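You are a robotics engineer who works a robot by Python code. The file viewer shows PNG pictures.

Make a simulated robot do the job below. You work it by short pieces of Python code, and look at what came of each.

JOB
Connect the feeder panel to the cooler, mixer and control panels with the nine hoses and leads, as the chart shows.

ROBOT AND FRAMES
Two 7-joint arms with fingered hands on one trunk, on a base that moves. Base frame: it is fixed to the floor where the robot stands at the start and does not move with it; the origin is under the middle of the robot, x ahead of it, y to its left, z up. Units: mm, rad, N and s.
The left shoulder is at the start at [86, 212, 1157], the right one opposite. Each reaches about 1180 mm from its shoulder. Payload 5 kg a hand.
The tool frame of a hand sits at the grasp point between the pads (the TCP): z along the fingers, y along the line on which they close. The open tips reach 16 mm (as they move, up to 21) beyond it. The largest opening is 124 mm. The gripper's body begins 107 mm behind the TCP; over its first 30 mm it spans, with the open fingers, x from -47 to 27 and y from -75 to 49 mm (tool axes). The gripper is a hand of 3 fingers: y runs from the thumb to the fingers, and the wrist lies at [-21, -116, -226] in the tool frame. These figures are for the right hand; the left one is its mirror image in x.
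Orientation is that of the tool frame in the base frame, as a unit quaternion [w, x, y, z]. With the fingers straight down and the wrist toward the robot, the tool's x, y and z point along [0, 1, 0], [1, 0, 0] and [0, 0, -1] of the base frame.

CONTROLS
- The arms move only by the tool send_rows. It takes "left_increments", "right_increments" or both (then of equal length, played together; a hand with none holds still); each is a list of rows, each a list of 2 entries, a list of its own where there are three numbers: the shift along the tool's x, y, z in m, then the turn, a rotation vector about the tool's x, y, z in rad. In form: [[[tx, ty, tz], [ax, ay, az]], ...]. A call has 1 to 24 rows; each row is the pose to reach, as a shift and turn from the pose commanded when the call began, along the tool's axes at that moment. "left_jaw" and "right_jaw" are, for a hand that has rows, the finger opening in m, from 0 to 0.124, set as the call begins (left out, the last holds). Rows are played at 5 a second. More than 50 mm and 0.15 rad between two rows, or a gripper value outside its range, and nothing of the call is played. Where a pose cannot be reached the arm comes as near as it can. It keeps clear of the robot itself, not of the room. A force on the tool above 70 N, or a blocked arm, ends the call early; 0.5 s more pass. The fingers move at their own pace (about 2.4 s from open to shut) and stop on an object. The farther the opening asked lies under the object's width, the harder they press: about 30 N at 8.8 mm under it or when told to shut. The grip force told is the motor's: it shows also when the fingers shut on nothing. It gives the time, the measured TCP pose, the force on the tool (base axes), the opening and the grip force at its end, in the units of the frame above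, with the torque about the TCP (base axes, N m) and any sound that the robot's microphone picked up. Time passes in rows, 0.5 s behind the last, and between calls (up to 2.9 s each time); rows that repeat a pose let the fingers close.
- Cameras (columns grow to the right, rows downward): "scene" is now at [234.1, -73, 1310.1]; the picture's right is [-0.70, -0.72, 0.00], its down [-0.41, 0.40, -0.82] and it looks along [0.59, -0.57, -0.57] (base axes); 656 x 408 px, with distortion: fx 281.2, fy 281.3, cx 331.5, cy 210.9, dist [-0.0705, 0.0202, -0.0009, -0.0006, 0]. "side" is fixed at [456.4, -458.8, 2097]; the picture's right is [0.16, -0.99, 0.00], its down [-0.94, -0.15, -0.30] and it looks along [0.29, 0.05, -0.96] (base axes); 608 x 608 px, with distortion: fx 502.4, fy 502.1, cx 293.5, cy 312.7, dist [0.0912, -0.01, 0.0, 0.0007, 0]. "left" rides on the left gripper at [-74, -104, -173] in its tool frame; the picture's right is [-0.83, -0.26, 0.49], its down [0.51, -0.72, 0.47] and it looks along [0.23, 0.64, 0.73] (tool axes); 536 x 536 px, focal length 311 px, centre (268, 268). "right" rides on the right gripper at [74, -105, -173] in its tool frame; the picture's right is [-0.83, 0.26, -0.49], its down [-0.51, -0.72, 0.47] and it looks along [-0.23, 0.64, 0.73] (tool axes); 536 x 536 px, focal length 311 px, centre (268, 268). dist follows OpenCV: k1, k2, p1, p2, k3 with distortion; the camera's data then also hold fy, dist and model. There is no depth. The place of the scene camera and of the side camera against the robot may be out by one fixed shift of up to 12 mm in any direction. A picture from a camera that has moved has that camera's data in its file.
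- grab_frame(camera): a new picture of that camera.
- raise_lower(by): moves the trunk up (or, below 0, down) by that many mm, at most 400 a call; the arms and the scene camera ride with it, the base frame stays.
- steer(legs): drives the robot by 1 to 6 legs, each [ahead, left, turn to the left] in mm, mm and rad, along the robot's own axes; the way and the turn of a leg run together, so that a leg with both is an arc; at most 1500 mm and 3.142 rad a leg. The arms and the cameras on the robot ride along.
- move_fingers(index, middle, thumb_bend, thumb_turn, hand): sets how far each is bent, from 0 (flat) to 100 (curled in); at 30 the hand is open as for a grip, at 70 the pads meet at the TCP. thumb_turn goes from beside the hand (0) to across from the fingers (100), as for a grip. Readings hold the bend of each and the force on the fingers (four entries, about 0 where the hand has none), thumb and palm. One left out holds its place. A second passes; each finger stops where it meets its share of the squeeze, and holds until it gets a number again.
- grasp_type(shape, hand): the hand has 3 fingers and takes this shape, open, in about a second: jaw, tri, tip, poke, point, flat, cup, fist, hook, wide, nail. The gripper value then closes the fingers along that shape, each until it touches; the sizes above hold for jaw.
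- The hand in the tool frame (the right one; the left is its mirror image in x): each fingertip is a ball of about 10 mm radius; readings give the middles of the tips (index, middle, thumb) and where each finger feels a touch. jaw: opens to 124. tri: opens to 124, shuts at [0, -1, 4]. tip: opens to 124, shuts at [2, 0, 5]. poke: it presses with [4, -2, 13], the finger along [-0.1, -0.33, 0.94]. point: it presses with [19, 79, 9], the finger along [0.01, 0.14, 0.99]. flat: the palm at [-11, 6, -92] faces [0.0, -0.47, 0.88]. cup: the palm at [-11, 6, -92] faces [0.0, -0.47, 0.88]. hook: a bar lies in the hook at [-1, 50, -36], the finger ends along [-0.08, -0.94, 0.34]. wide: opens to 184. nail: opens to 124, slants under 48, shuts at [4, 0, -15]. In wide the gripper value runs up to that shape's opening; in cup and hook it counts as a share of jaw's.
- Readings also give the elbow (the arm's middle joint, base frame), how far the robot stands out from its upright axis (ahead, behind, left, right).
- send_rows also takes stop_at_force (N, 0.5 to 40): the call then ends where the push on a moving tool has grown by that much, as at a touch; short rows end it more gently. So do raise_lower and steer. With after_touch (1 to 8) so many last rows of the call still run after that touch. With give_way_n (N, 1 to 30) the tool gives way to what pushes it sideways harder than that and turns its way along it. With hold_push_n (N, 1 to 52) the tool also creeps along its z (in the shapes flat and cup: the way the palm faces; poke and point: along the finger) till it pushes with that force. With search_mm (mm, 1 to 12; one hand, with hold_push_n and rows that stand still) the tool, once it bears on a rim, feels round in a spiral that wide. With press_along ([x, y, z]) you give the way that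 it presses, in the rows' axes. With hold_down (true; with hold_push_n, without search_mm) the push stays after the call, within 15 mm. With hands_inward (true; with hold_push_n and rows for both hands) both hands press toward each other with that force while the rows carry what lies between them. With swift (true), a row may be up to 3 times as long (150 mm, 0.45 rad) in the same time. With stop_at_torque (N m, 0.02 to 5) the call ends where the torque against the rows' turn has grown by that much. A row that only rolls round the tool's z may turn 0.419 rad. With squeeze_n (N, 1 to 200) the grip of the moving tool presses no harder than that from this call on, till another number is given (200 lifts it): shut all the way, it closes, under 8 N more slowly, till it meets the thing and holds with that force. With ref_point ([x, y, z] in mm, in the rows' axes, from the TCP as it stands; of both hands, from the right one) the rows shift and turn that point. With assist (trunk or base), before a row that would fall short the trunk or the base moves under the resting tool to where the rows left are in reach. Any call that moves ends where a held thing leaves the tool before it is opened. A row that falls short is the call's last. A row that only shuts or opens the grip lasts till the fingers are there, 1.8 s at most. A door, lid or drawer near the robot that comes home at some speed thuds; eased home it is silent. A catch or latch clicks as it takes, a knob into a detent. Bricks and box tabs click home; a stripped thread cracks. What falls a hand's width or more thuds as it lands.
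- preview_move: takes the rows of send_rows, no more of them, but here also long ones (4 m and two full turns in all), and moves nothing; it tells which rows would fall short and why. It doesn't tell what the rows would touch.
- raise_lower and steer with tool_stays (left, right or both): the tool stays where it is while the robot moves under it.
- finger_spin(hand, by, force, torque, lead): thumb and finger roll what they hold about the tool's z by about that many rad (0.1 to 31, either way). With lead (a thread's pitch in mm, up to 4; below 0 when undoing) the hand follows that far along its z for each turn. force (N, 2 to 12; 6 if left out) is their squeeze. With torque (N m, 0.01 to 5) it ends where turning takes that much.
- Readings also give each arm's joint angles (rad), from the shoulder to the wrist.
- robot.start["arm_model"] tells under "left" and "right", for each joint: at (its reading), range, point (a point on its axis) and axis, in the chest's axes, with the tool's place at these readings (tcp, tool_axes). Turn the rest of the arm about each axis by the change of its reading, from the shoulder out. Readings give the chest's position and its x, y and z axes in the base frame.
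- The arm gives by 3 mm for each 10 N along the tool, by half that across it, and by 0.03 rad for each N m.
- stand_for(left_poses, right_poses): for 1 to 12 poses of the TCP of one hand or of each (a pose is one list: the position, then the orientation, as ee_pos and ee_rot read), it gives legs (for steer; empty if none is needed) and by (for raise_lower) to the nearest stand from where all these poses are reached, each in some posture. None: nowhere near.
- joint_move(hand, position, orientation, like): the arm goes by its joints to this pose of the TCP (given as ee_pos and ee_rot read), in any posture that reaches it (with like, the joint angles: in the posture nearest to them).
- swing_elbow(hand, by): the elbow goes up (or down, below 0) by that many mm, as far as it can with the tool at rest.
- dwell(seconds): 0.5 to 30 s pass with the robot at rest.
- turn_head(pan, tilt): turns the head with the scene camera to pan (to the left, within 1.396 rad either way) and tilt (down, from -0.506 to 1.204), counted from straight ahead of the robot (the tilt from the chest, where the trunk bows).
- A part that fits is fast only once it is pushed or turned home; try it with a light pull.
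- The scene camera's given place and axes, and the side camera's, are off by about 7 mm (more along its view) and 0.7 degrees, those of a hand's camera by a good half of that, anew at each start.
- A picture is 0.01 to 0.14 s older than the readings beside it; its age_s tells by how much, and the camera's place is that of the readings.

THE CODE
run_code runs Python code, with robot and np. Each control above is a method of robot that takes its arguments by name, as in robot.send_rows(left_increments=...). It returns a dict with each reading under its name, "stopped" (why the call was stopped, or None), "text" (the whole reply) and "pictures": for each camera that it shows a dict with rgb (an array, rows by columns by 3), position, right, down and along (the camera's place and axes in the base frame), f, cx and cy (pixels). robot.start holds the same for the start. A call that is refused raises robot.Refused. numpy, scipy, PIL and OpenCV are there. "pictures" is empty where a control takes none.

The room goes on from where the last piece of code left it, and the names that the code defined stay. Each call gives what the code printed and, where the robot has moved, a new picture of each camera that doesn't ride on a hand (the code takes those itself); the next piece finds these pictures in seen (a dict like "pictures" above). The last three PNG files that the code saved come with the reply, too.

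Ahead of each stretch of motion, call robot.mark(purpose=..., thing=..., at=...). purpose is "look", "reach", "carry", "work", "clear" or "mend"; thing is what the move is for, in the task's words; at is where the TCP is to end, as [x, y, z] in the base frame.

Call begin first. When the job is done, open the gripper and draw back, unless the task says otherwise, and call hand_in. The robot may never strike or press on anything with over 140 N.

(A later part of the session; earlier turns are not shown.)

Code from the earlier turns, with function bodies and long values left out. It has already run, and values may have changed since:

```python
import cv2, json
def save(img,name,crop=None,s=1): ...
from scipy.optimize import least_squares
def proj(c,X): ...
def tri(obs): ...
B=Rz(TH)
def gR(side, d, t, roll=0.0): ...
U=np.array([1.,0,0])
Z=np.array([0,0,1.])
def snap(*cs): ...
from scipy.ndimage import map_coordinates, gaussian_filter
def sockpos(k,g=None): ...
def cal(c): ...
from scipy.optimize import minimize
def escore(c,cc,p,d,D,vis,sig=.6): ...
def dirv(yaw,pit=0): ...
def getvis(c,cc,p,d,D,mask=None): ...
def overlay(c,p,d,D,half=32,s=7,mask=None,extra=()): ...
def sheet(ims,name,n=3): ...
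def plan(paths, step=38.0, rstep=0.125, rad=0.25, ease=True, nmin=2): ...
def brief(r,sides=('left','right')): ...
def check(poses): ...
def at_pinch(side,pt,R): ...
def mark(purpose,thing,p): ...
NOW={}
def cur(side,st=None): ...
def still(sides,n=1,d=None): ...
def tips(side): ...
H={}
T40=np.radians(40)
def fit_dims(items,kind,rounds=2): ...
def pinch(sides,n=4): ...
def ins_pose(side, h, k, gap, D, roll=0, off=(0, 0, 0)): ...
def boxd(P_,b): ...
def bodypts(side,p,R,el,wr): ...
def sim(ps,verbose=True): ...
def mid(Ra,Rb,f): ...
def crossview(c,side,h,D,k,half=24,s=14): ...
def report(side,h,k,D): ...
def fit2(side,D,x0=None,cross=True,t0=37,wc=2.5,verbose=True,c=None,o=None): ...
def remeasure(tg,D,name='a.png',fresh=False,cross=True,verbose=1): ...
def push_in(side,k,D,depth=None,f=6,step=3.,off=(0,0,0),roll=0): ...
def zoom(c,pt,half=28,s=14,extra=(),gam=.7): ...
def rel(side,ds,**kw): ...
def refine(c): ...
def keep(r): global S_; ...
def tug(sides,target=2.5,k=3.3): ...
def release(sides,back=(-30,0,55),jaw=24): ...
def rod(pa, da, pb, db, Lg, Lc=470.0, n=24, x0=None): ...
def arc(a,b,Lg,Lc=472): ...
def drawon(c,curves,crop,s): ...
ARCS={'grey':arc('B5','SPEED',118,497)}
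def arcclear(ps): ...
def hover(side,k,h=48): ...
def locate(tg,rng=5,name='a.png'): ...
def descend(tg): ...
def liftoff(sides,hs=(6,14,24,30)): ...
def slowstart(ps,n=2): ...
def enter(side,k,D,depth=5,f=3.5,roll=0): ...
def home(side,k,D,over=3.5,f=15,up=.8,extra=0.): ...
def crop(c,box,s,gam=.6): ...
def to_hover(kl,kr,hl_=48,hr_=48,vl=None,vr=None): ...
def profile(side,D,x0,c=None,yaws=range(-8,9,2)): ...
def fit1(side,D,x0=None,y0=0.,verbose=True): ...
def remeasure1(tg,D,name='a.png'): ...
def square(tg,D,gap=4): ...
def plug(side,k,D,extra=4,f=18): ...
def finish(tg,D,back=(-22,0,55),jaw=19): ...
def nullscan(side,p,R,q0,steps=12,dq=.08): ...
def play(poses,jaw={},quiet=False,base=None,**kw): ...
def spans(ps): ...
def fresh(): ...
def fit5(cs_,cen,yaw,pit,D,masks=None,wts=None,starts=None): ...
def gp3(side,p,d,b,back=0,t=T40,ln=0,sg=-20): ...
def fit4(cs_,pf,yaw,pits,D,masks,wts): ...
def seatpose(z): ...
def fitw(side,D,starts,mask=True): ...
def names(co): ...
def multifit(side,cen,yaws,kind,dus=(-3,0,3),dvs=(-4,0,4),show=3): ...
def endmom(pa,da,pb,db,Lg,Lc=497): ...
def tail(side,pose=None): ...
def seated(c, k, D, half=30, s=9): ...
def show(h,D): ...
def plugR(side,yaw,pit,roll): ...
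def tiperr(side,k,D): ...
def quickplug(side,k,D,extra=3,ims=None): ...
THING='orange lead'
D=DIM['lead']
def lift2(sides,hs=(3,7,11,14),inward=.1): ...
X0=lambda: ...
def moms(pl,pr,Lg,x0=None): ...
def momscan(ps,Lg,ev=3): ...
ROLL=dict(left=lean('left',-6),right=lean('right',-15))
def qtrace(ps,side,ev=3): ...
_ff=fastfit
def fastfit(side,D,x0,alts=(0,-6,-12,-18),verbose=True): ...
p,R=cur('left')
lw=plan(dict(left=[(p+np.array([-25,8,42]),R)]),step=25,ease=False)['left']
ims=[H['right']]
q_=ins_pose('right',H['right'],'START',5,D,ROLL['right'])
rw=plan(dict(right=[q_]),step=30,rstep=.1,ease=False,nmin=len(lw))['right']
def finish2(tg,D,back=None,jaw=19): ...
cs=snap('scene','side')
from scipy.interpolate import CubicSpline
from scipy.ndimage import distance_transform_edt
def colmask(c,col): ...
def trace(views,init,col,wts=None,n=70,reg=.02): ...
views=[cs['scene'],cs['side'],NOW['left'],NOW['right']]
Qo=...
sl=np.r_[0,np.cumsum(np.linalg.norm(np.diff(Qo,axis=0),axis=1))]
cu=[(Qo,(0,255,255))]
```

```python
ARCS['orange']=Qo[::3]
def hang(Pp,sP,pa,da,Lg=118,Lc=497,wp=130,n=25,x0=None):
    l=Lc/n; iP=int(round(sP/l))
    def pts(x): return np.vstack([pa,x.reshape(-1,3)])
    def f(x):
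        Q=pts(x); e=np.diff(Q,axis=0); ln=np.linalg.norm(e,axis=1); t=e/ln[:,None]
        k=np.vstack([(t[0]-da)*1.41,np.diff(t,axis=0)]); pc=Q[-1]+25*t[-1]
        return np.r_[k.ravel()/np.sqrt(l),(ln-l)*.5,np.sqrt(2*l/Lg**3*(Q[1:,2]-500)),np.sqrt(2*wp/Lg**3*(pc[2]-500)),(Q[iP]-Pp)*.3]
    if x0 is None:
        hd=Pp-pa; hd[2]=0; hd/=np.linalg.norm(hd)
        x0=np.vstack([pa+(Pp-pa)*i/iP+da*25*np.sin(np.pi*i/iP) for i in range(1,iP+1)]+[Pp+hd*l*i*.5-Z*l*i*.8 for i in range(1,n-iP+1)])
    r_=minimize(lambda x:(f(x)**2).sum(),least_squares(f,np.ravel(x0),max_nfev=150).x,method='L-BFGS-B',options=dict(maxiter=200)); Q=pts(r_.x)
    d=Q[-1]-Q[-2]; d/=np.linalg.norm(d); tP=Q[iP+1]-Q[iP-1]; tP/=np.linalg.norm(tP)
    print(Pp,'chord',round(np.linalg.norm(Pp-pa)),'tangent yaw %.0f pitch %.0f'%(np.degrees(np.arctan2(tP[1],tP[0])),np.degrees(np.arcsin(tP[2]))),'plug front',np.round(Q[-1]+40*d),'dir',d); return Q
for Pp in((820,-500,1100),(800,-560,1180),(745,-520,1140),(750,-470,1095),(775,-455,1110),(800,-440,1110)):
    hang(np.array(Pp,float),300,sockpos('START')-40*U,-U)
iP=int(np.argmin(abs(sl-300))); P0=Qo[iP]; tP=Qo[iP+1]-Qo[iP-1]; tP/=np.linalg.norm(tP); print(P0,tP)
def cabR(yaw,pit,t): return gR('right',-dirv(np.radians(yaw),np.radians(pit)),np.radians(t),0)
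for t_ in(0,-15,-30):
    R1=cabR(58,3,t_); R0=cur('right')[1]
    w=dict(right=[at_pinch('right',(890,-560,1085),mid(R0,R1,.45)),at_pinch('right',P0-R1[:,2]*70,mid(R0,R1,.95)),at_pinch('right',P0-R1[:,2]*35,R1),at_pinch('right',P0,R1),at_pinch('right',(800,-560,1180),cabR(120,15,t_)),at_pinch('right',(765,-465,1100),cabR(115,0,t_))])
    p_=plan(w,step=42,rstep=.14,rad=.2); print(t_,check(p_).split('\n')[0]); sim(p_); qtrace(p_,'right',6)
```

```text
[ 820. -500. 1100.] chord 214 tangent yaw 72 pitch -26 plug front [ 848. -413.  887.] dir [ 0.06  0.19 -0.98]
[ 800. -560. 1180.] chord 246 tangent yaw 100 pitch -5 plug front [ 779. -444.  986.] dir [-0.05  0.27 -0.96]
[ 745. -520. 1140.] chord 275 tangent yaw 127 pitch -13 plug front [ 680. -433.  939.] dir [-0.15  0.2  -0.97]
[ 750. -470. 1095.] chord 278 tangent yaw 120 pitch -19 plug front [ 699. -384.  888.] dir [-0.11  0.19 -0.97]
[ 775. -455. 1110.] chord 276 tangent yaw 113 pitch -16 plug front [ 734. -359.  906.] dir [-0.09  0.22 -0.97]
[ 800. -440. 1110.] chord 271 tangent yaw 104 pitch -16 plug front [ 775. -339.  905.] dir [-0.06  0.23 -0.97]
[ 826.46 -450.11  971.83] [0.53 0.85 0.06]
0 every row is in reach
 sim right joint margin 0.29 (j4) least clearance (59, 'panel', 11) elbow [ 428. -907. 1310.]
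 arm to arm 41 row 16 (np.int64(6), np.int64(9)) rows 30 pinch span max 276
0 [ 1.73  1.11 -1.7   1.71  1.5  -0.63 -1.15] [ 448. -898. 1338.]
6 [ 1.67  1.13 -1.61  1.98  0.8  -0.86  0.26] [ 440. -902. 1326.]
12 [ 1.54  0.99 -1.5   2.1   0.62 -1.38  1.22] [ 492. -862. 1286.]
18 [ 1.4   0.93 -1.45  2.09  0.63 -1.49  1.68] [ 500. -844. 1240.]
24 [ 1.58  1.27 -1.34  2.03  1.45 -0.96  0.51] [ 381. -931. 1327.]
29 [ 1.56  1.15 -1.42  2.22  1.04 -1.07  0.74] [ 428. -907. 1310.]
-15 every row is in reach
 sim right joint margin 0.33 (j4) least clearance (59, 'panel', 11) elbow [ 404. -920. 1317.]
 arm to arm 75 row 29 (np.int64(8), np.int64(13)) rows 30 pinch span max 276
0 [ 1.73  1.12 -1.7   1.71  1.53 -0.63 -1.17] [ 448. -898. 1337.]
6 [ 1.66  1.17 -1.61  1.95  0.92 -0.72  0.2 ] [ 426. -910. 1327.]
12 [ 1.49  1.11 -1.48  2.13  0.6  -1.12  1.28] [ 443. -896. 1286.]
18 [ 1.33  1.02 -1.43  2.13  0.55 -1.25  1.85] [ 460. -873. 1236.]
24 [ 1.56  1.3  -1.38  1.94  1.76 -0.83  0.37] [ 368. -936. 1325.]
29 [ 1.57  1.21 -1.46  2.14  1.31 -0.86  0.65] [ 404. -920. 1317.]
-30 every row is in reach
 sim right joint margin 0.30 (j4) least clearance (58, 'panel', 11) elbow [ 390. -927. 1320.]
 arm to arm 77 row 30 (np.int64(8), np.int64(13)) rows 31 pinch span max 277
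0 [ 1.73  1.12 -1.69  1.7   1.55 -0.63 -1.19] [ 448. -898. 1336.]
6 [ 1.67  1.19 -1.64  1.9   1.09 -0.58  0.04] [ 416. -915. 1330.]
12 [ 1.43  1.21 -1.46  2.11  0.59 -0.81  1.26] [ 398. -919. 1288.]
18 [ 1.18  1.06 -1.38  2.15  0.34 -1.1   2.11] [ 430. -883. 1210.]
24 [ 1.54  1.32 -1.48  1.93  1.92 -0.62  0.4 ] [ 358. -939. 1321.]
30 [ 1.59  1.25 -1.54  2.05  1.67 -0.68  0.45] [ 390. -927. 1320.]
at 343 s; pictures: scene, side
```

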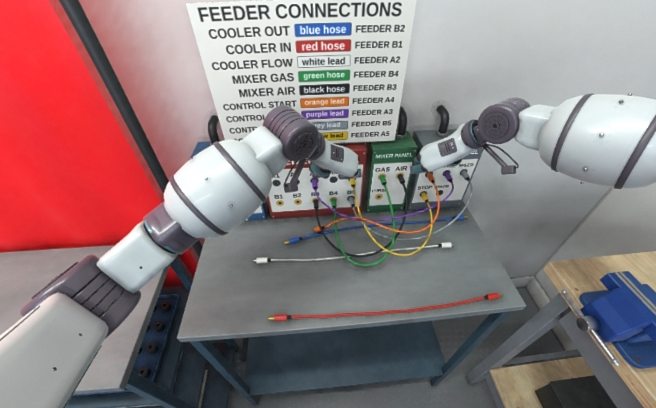

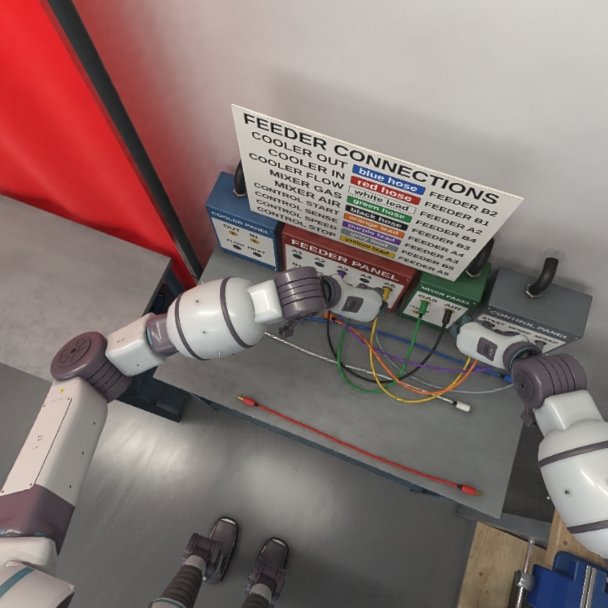

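```python
def airR(side,d,n,t=T40):
    d=np.array(d,float)/np.linalg.norm(d); n=np.array(n,float); n=n-d*(n@d); n/=np.linalg.norm(n)
    z=np.cos(t)*n+np.sin(t)*d; x=-np.cos(t)*d+np.sin(t)*n
    if side=='left': x=-x
    return np.array([x,np.cross(z,x),z]).T
R1=cabR(58,3,-15); R0=cur('right')[1]; RL0=cur('left')[1]
RW=airR('left',(-.08,.22,-.97),(.15,-1,0),np.radians(42)); pW=np.array([757,-357,951.])-RW[:,2]*125; print(pW)
w=dict(right=[at_pinch('right',(890,-565,1085),mid(R0,R1,.45)),at_pinch('right',P0-R1[:,2]*75,mid(R0,R1,.93)),at_pinch('right',P0-R1[:,2]*38,R1)],
       left=[at_pinch('left',(880,-290,1075),mid(RL0,RW,.35)),at_pinch('left',(795,-255,1065),mid(RL0,RW,.8)),at_pinch('left',pW,RW)])
ps=plan(w,step=42,rstep=.14,rad=.4); txt=check(ps); print(txt); sim(ps); arcclear(ps); qtrace(ps,'left',5)
fut=dict(right=ps['right']+[at_pinch('right',P0,R1),at_pinch('right',(800,-560,1180),cabR(100,0,-15)),at_pinch('right',(790,-455,1130),cabR(108,-15,-15))]*1+[at_pinch('right',(790,-455,1130),cabR(108,-15,-15))],left=ps['left']+[ps['left'][-1]]*3+[at_pinch('left',(757,-357,951),RW)]); sim(fut); arcclear(dict(left=fut['left'][-1:],right=[at_pinch('right',P0,R1)]))
```

```text
[ 751.31 -285.89 1053.64]
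every row is in reach
left fingertips at the last pose, as now bent (base frame): [[694.0, -443.0, 1052.0], [672.0, -403.0, 1079.0], [651.0, -437.0, 1054.0]]
right fingertips at the last pose, as now bent (base frame): [[718.0, -639.0, 1005.0], [680.0, -642.0, 1041.0], [687.0, -612.0, 1007.0]]
 sim left joint margin 0.26 (j4) least clearance (68, 'panel', 11) elbow [368.  47. 923.]
 sim right joint margin 0.33 (j4) least clearance (59, 'panel', 11) elbow [ 471. -865. 1236.]
 arm to arm 116 row 18 (np.int64(9), np.int64(9)) rows 21 pinch span max 281
 arcs right {'green': (35, 20, 13), 'purple': (36, 20, 13), 'orange': (23, 20, 15)}
 arcs left {}
0 [ 1.17  0.39 -0.95  1.71  0.85 -1.14 -0.75] [ 573.   98. 1109.]
5 [ 1.05  0.43 -0.81  1.84  0.78 -1.21 -0.32] [ 538.  117. 1074.]
10 [ 0.9   0.44 -0.66  1.97  0.68 -1.3   0.14] [ 492.  124. 1030.]
15 [ 0.71  0.4  -0.5   2.12  0.56 -1.43  0.61] [432. 109. 977.]
20 [ 0.53  0.26 -0.44  2.25  0.37 -1.57  1.05] [368.  47. 923.]
 sim left joint margin 0.26 (j4) least clearance (68, 'panel', 11) elbow [327.   8. 900.]
 sim right joint margin 0.33 (j4) least clearance (59, 'panel', 11) elbow [ 456. -892. 1330.]
 arm to arm 94 row 21 (np.int64(11), np.int64(9)) rows 25 pinch span max 305
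 arcs left {}
 arcs right {'black': (30, 0, 14), 'green': (7, 0, 14), 'yellow': (23, 0, 15), 'purple': (-1, 0, 13), 'orange': (-9, 0, 15)}
at 343 s; pictures: scene, side
```

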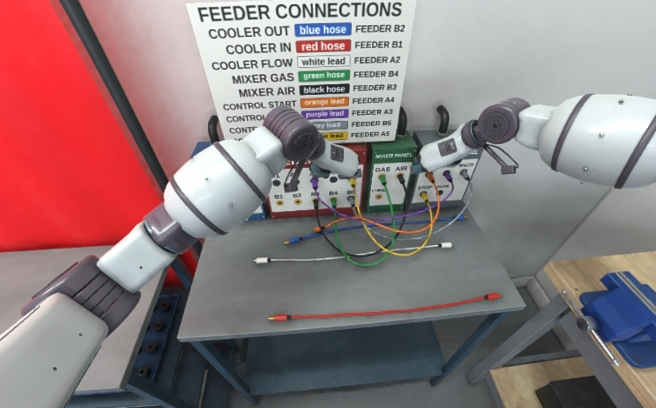

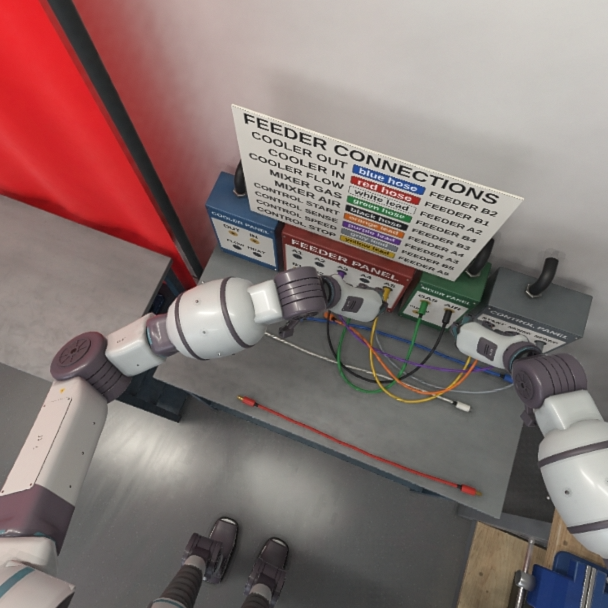

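```python
mark('mend',THING,at_pinch('right',P0,R1)[0])
r=play(ps,jaw=dict(left=32,right=20))
cs=snap('scene','side'); cu=[(Qo,(0,255,255)),([P0],(255,0,0))]
save(np.hstack([drawon(NOW['left'],cu,(0,0,536,536),1.5),drawon(NOW['right'],cu,(0,0,536,536),1.5)]),'b.png')
save(zoom(NOW['right'],P0,60,7,extra=list(Qo[iP-6:iP+7])),'a.png')
```

```text
t 348.2 stopped None {}
  >> left joints allow a turn about the tool's z of: [4.363, -0.524]
  >> right joints allow a turn about the tool's z of: [1.396, -1.222]
  right pinch [ 820.77 -458.6  1007.18] F [0.42 0.4  0.9 ] gap 20.2 grip 0.1 ff [0.0, 0.0, 0.0, 0.1, 0.0, 0.0] elb [ 472. -864. 1236.] q [ 1.34  0.99 -1.42  2.15  0.55 -1.38  1.92]
  left pinch [ 751.45 -286.34 1053.14] F [ 0.24  0.77 -0.2 ] gap 30.9 grip 0.1 ff [0.0, 0.1, 0.0, 0.0, 0.0, 0.0] elb [368.  40. 922.] q [ 0.53  0.26 -0.43  2.25  0.36 -1.57  1.04]
at 348 s; pictures: scene, side, b.png, a.png
```

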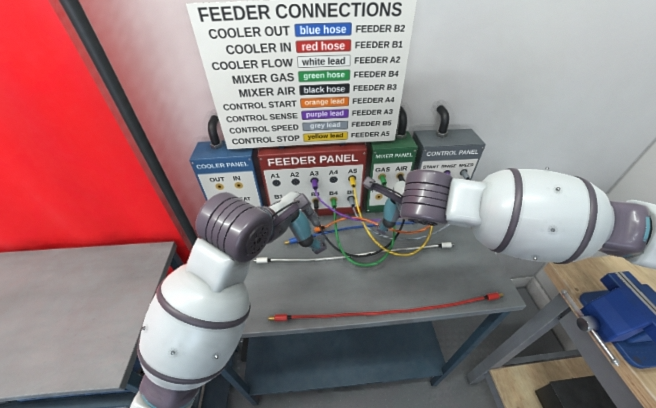

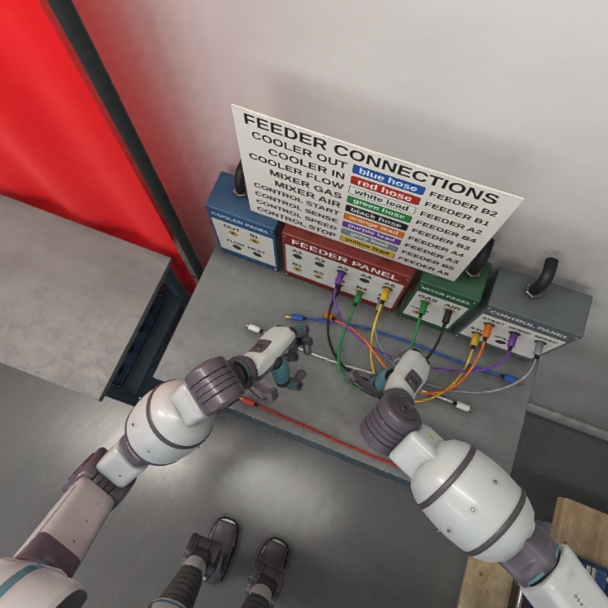

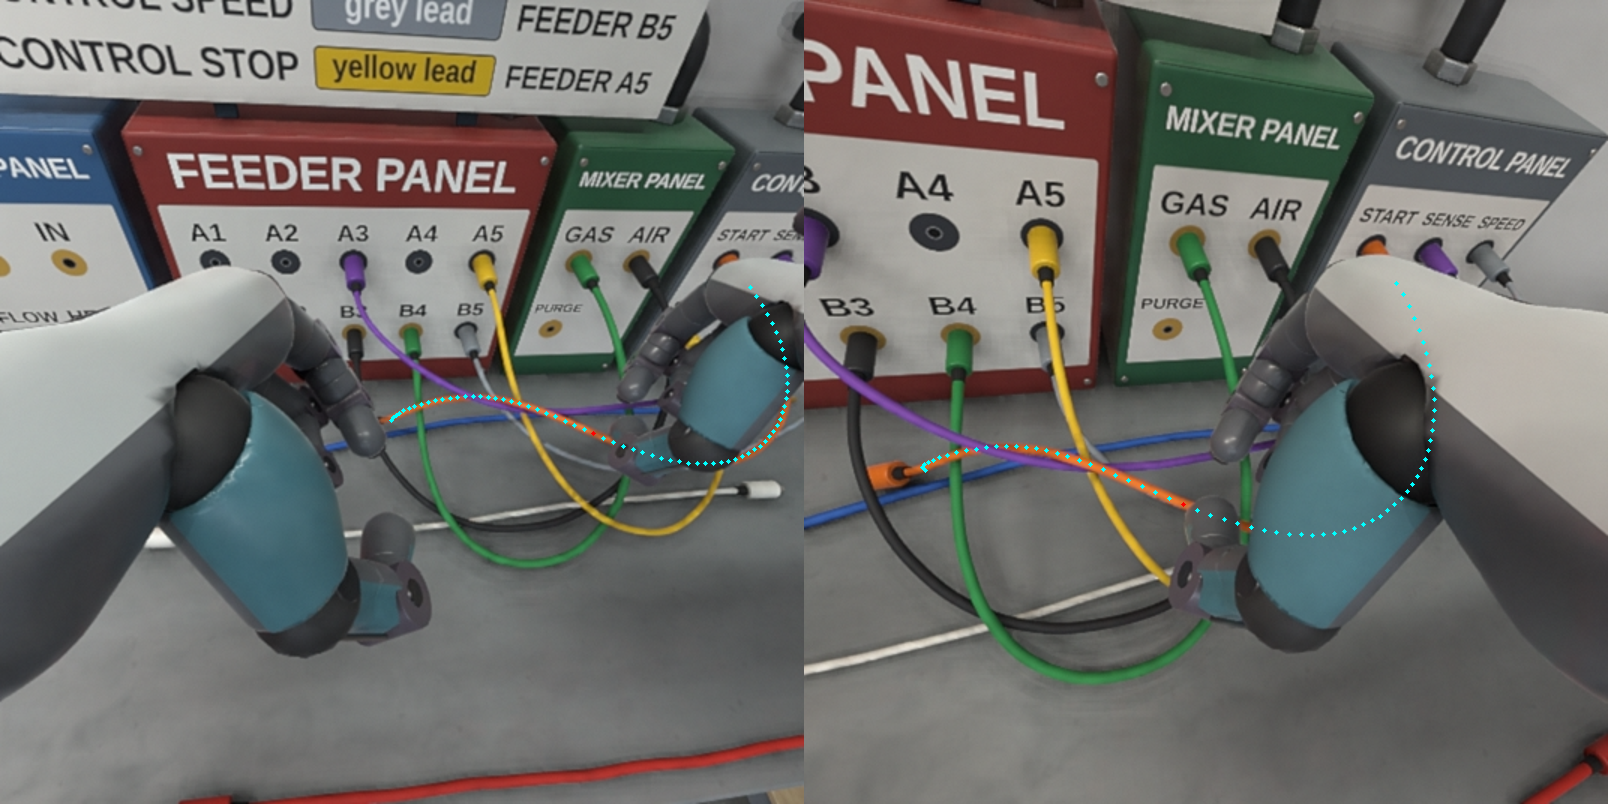

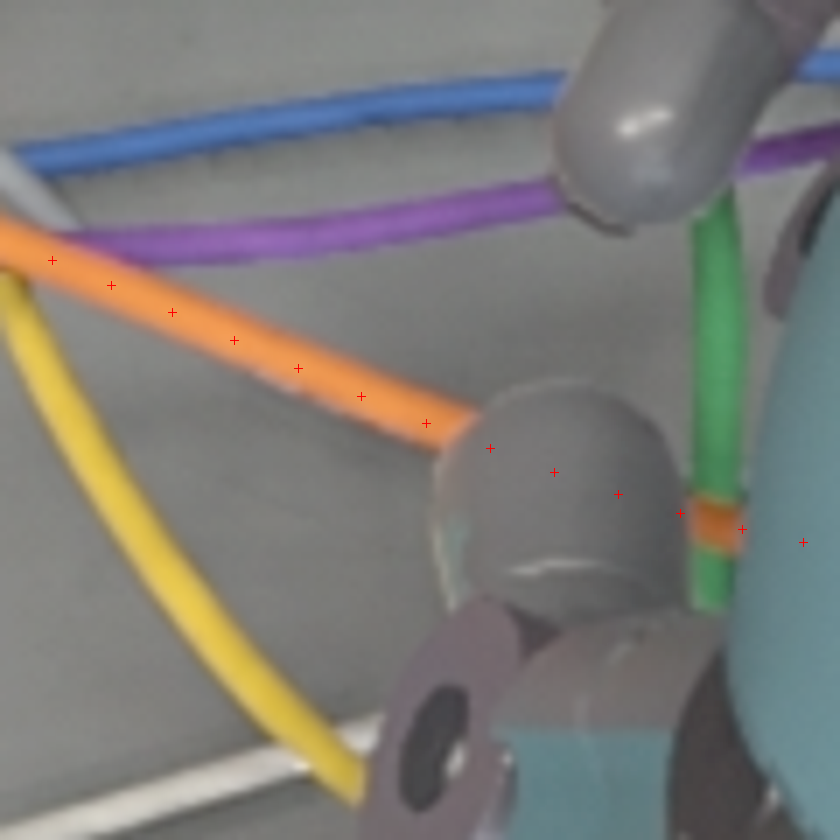

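```python
g=at_pinch('right',P0+R1[:,2]*1.5+R1[:,1]*1.0,R1)
ps=plan(dict(right=[g]),step=12); r=play(ps,jaw=dict(right=15))
r=keep(robot.send_rows(**still(('right',),2),right_jaw=0,squeeze_n=200)); brief(r,('right',)); tips('right')
sheet([zoom(NOW['right'],P0,45,7),zoom(NOW['left'],P0,45,7)],'a.png')
```

```text
t 349.7 stopped None {}
  >> right joints allow a turn about the tool's z of: [1.396, -1.571]
  right pinch [ 827.89 -451.57  971.01] F [ 0.19  0.55 -0.1 ] gap 14.8 grip 0.0 ff [0.0, 0.1, 0.0, 0.1, 0.0, 0.0] elb [ 475. -855. 1214.] q [ 1.29  0.96 -1.43  2.1   0.49 -1.34  1.94]
t 351.2 stopped None {}
  >> right joints allow a turn about the tool's z of: [1.396, -1.571]
  right pinch [ 827.75 -452.02  970.78] F [ 0.4  -0.42 -0.3 ] gap 0.0 grip 30.1 ff [0.0, 0.0, 0.0, 0.0, 0.0, 0.0] elb [ 475. -855. 1214.] q [ 1.29  0.96 -1.43  2.1   0.49 -1.34  1.94]
 tips right [array([ 833.26, -451.51,  970.8 ]), array([ 819.99, -447.09,  971.58])] touch []
at 351 s; pictures: scene, side, a.png
```

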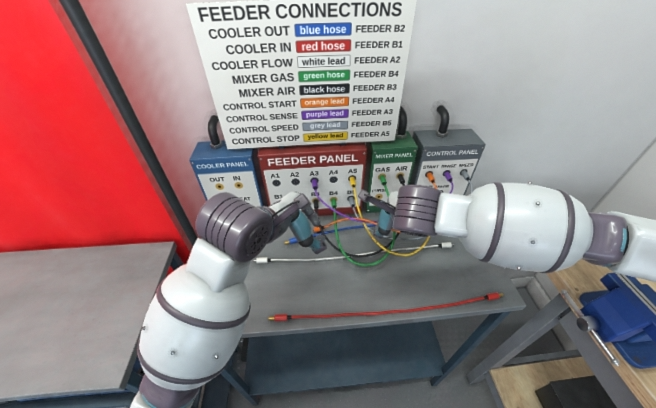

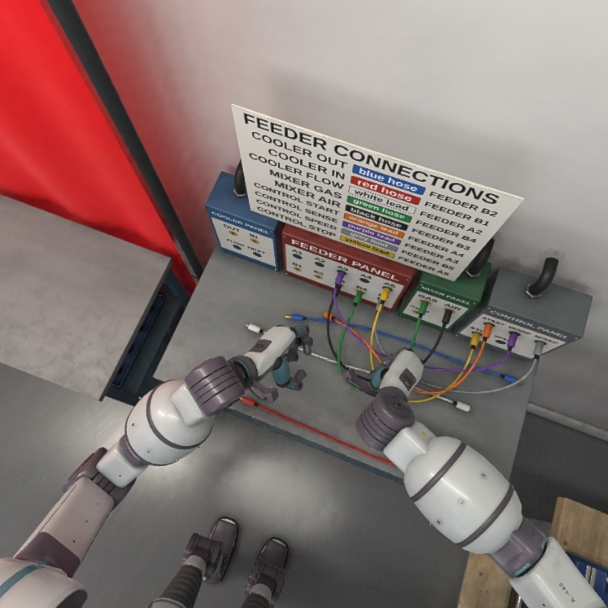

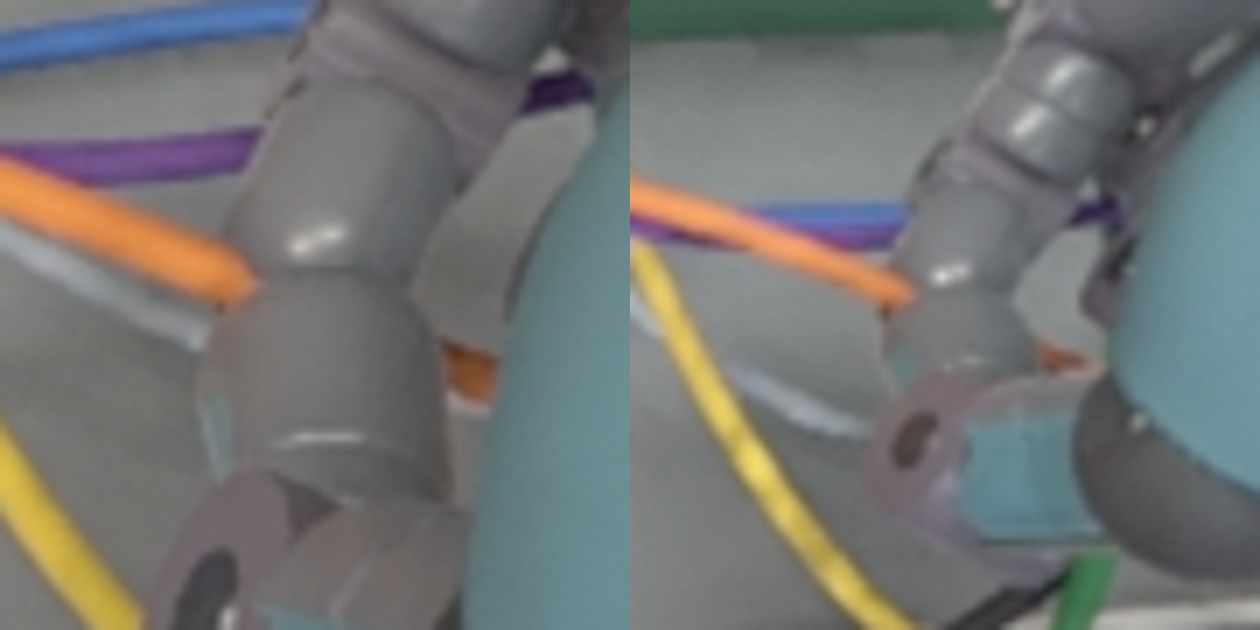

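```python
cs=snap('scene','side'); views=[cs['scene'],cs['side'],NOW['left'],NOW['right']]
Q2=trace(views,Qo[[0,8,18,27,35,42,48,54,61,69]],'orange')
p,R=cur('right'); Qt=(Q2-p)@R; j=np.argmin(abs(Qt[:,0]-4)+abs(Qt[:,1])*.2); print(np.round(Qt[j-4:j+5],1)); print(S_['right_fingertips']); print(np.round(((Qo-p)@R)[iP-1:iP+2],1))
cu=[(Q2,(0,255,255)),(Qo,(255,0,0))]
save(np.hstack([drawon(views[2],cu,(300,220,536,360),3.5),drawon(views[3],cu,(150,250,386,390),3.5)]),'a.png'); save(np.vstack([drawon(views[0],cu,(330,190,450,260),8),drawon(views[1],cu,(330,330,450,410),8)]),'b.png')
```

```text
[[-13.8   2.6 -13.3]
 [-11.6  -0.8 -18.8]
 [ -8.9  -3.7 -23.4]
 [ -4.9  -5.8 -26.4]
 [  0.8  -6.7 -26.7]
 [  8.7  -6.4 -24.1]
 [ 17.9  -5.2 -19.2]
 [ 27.7  -3.4 -13. ]
 [ 37.2  -1.2  -6.2]]
[[7.0, 4.4, -15.0], [-12.9, -5.6, -61.7], [4.1, -9.2, -16.7]]
[[ -2.   -2.  -18.5]
 [  5.   -2.1 -16.7]
 [ 12.   -2.  -14.8]]
at 351 s; pictures: a.png, b.png
```

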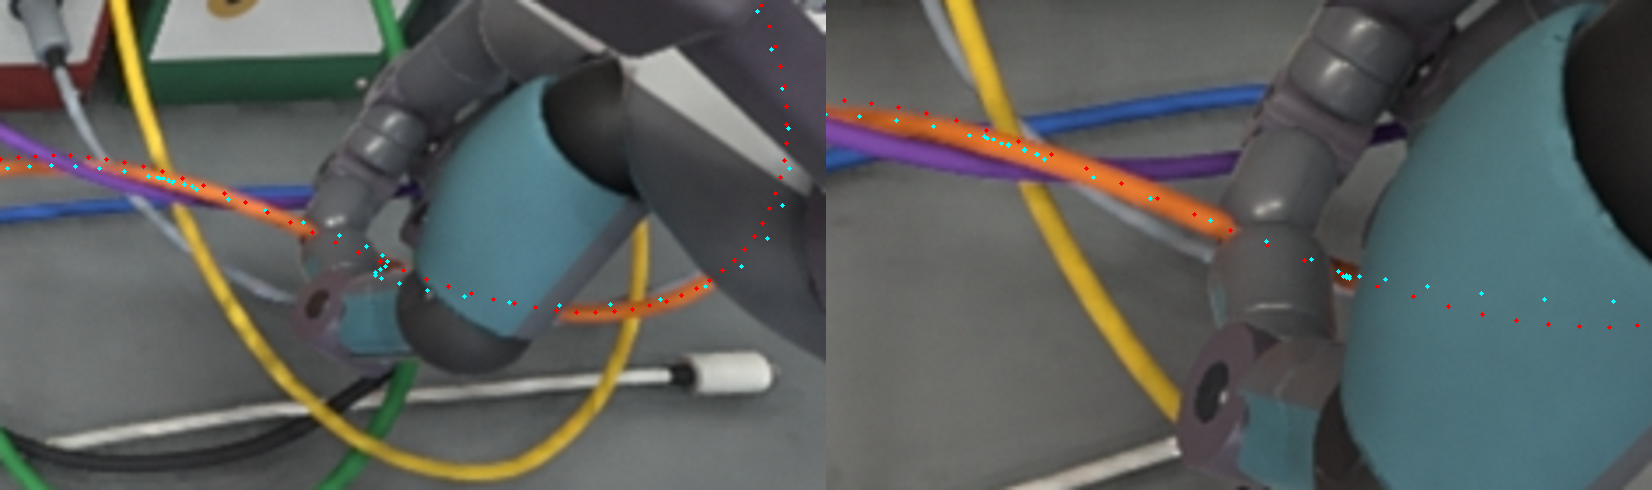

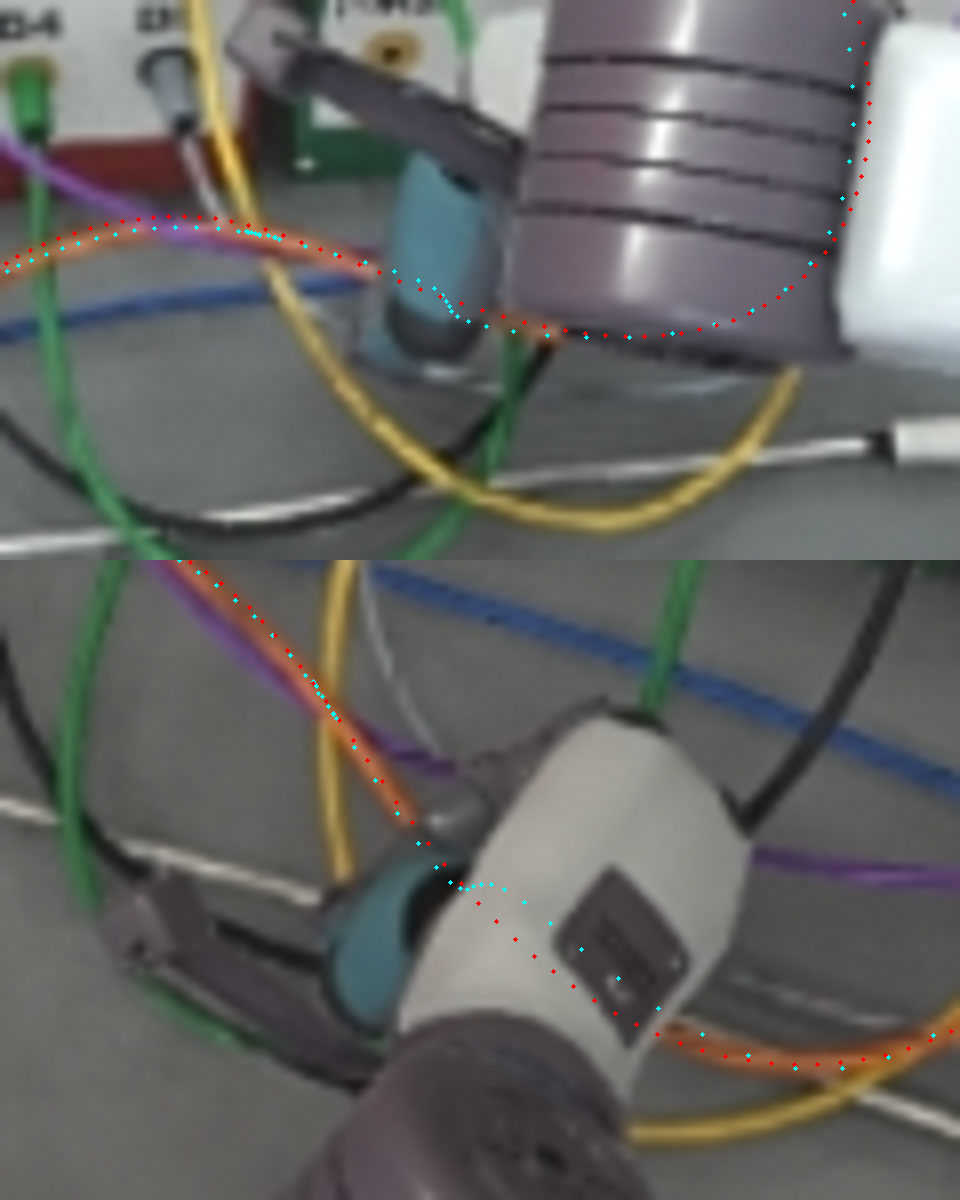

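```python
Ra=cabR(62,0,-15); Pa=P0+np.array([-4,-16,42])
mark('mend',THING,at_pinch('right',(790,-455,1130),cabR(108,-15,-15))[0])
r=play(plan(dict(right=[at_pinch('right',Pa,Ra)]),step=14)); tips('right')
cs=snap('scene','side')
save(np.hstack([crop(NOW['left'],(236,150,536,400),3,.8),crop(NOW['right'],(60,200,360,450),3,.8)]),'a.png')
```

```text
t 352.6 stopped None {}
  >> right joints allow a turn about the tool's z of: [1.396, -1.222]
  right pinch [ 822.62 -465.87 1012.66] F [-0.01  0.51  0.3 ] gap 0.0 grip 30.3 ff [0.1, 0.0, 0.1, 0.0, 0.0, 0.1] elb [ 470. -869. 1242.] q [ 1.36  1.   -1.42  2.15  0.58 -1.36  1.83]
 tips right [array([ 828.08, -465.02, 1012.56]), array([ 814.58, -461.39, 1013.38])] touch []
at 353 s; pictures: scene, side, a.png
```

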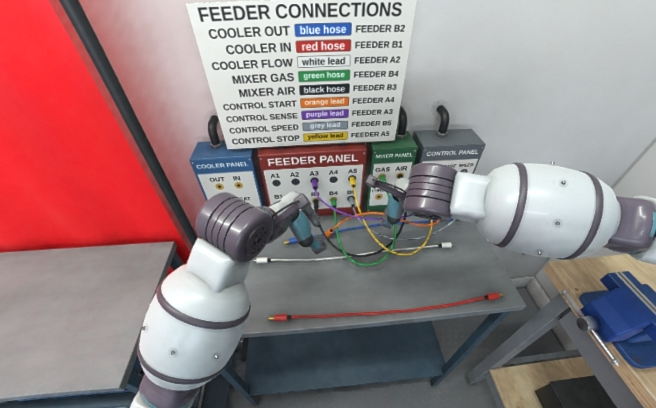

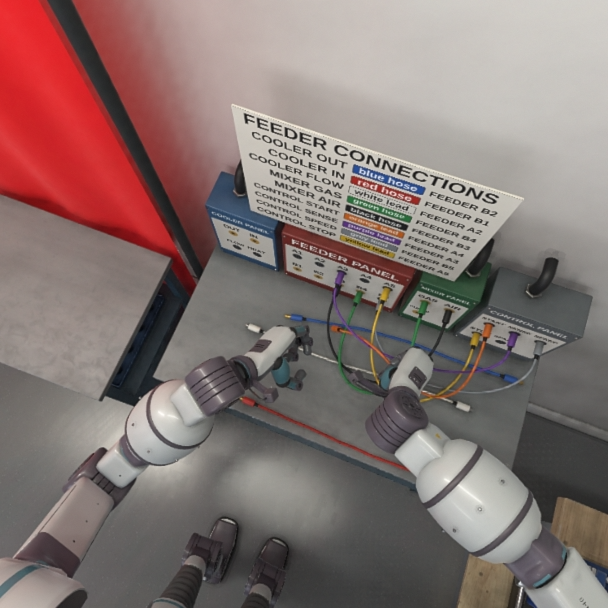

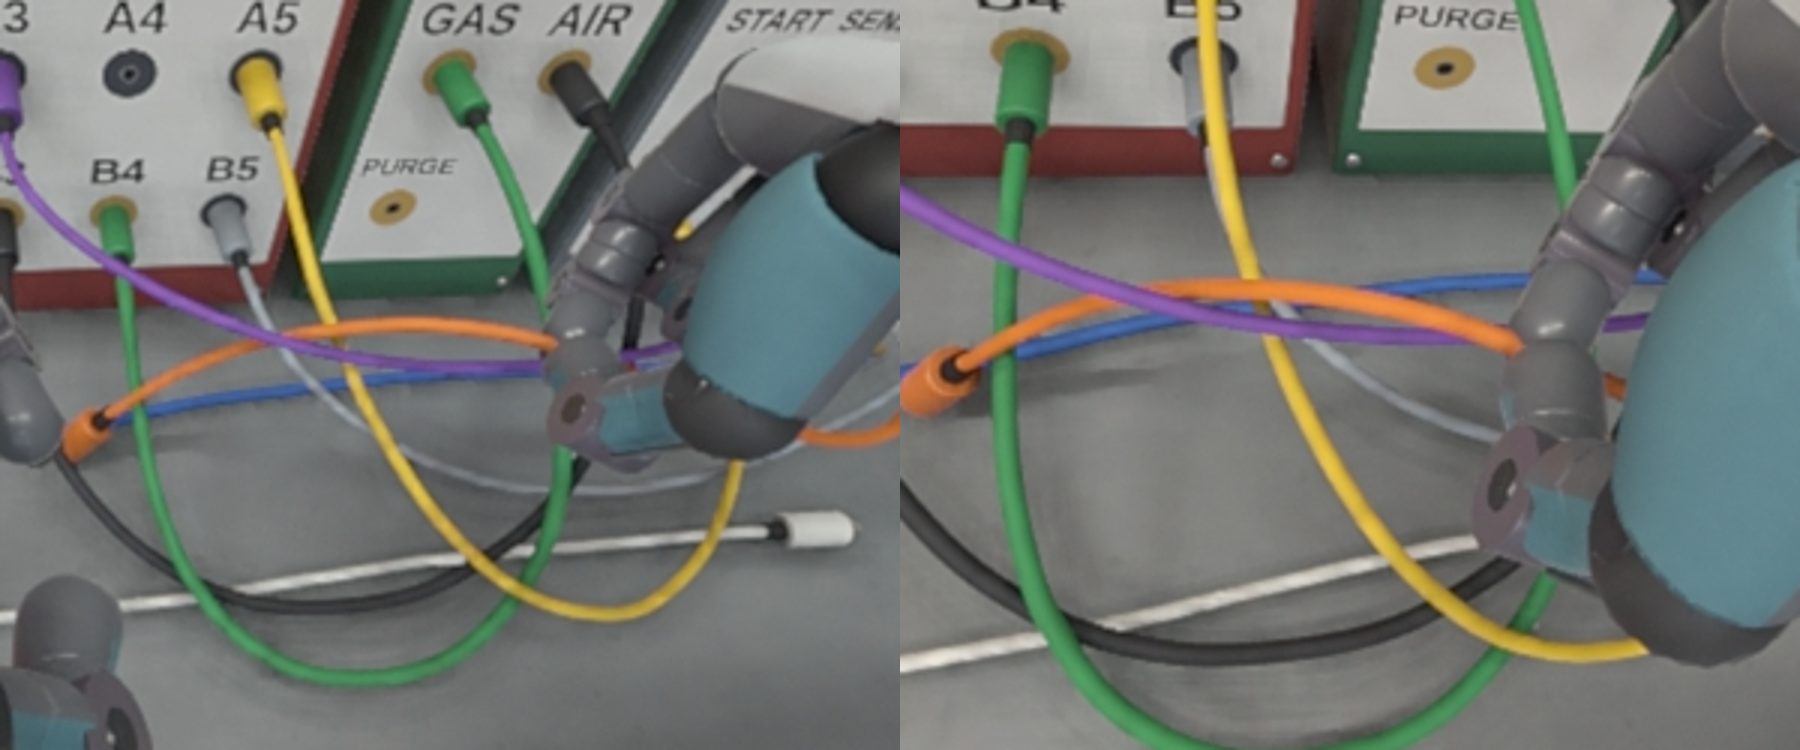

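```python
w=dict(right=[at_pinch('right',(825,-520,1100),cabR(72,-10,-15)),at_pinch('right',(805,-555,1185),cabR(95,-5,-15))])
ps=plan(w,step=22,rstep=.1,rad=.4); txt=check(ps); print(txt.split('\n')[0]); sim(ps); assert txt.startswith('every row')
r=play(ps)
cs=snap('scene','side')
save(np.hstack([crop(NOW['left'],(136,0,536,450),2,.8),crop(cs['scene'],(280,110,480,335),4,.8)]),'a.png')
```

```text
every row is in reach
 sim right joint margin 0.36 (j4) least clearance (131, 'panel', 8) elbow [ 379. -932. 1335.]
 arm to arm 121 row 0 (np.int64(9), np.int64(9)) rows 11 pinch span max 303
t 356.1 stopped None {}
  >> right joints allow a turn about the tool's z of: [2.269, -3.665]
  right pinch [ 805.75 -555.21 1184.56] F [0.01 1.33 0.1 ] gap 0.0 grip 30.1 ff [0.0, 0.0, 0.1, 0.1, 0.1, 0.0] elb [ 377. -932. 1334.] q [ 1.6   1.27 -1.28  2.12  1.22 -1.12  0.88]
at 357 s; pictures: scene, side, a.png
```

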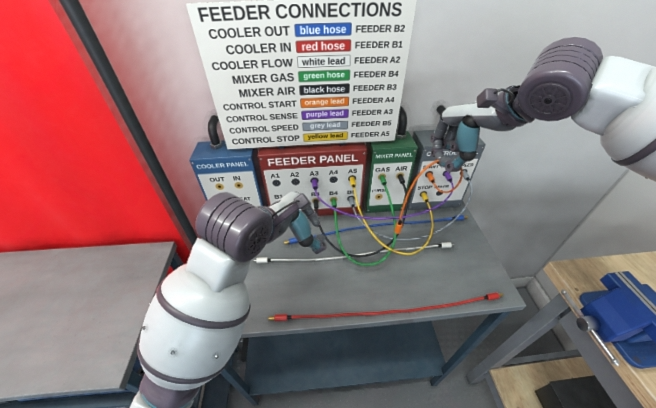

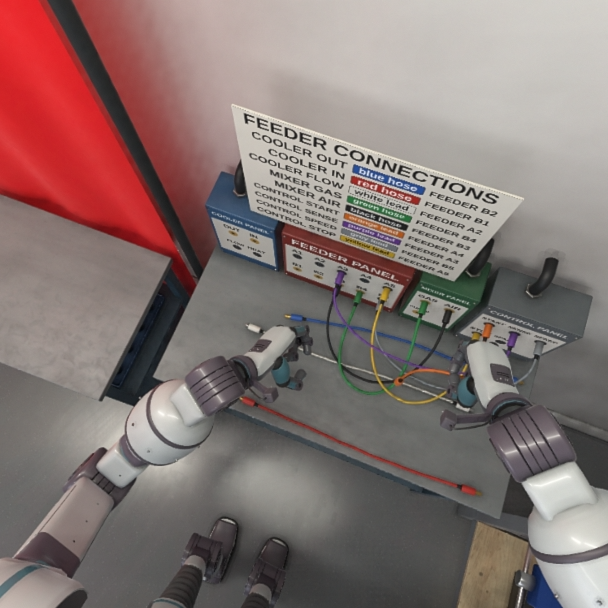

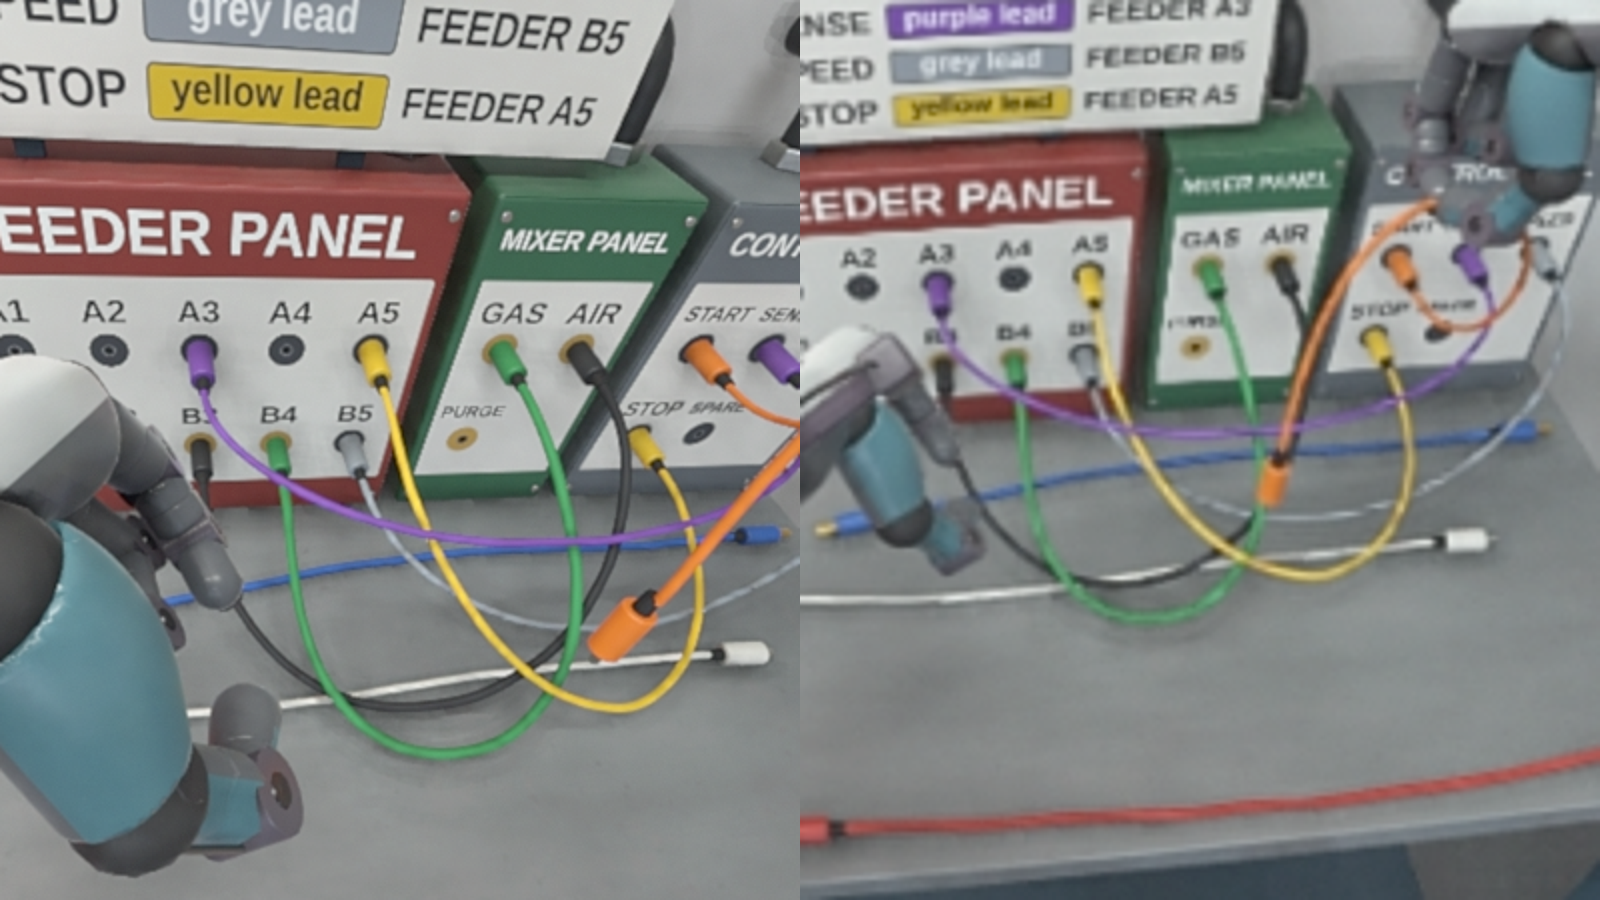

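```python
fresh(); cs=snap('scene','side'); views=[cs['scene'],cs['side'],NOW['left'],NOW['right']]
c0=B.T@tri([(cal(cs['scene']),(280+(1272-800)/4,110+487/4)),(cal(NOW['left']),(136+620/2,630/2)),(cal(cs['side']),(398,382))])[0] if isinstance(tri([(cal(cs['scene']),(398,232)),(cal(NOW['left']),(446,315))]),tuple) else B.T@tri([(cal(cs['scene']),(398,231.7)),(cal(NOW['left']),(446,315)),(cal(cs['side']),(398,382))])
print(c0)
def fitair(views,cen,d0,D,masks=None,wts=None,verbose=True):
    ccs=[cal(c) for c in views]; masks=masks or [None]*len(views); wts=wts or [1]*len(views)
    d0=np.array(d0,float)/np.linalg.norm(d0); e1=np.cross(d0,U); e1/=np.linalg.norm(e1); e2=np.cross(d0,e1)
    def pd(x): d=d0+(x[3]*e1+x[4]*e2)/20; d/=np.linalg.norm(d); return x[:3]+d*15,d
    out=[]
    for dx in([0,0,0,0,0],[0,0,3,0,0],[0,0,-3,0,0],[0,0,0,2,0],[0,0,0,-2,0],[0,0,0,0,2],[0,0,0,0,-2]):
        x=np.r_[cen,0,0]+dx
        for sig in(1.3,1.,.6):
            vs=[getvis(c,cc,*pd(x),D,m) for c,cc,m in zip(views,ccs,masks)]
            f=lambda x:-sum(w*escore(c,cc,*pd(x),D,v,sig) for c,cc,v,w in zip(views,ccs,vs,wts))
            s_=minimize(f,x,method='Nelder-Mead',options=dict(initial_simplex=np.vstack([x,x+np.eye(5)*.8]),xatol=.04,fatol=.1)); x=s_.x
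        out.append((s_.fun,x))
    out.sort(key=lambda a:a[0])
    if verbose:
        for f_,x in out[:4]: print('  %.0f'%f_,*pd(x))
    return pd(out[0][1])
pA,dA=fitair(views[:3],c0,(-.04,.25,-.96),D,wts=[.6,.4,1])
sheet([overlay(c,pA,dA,D,hf,sc_) for c,hf,sc_ in zip(views,(20,20,40,40),(14,14,7,7))],'a.png',2)
```

```text
[ 799.07 -494.59  967.6 ]
  -914 [ 798.8  -487.66  938.3 ] [-0.05  0.04 -1.  ]
  -877 [ 798.43 -486.09  965.43] [ 0.11 -0.01 -0.99]
  -872 [ 800.02 -488.65  951.69] [ 0.17 -0.16 -0.97]
  -872 [ 800.13 -488.84  951.15] [ 0.17 -0.16 -0.97]
at 361 s; pictures: a.png
```

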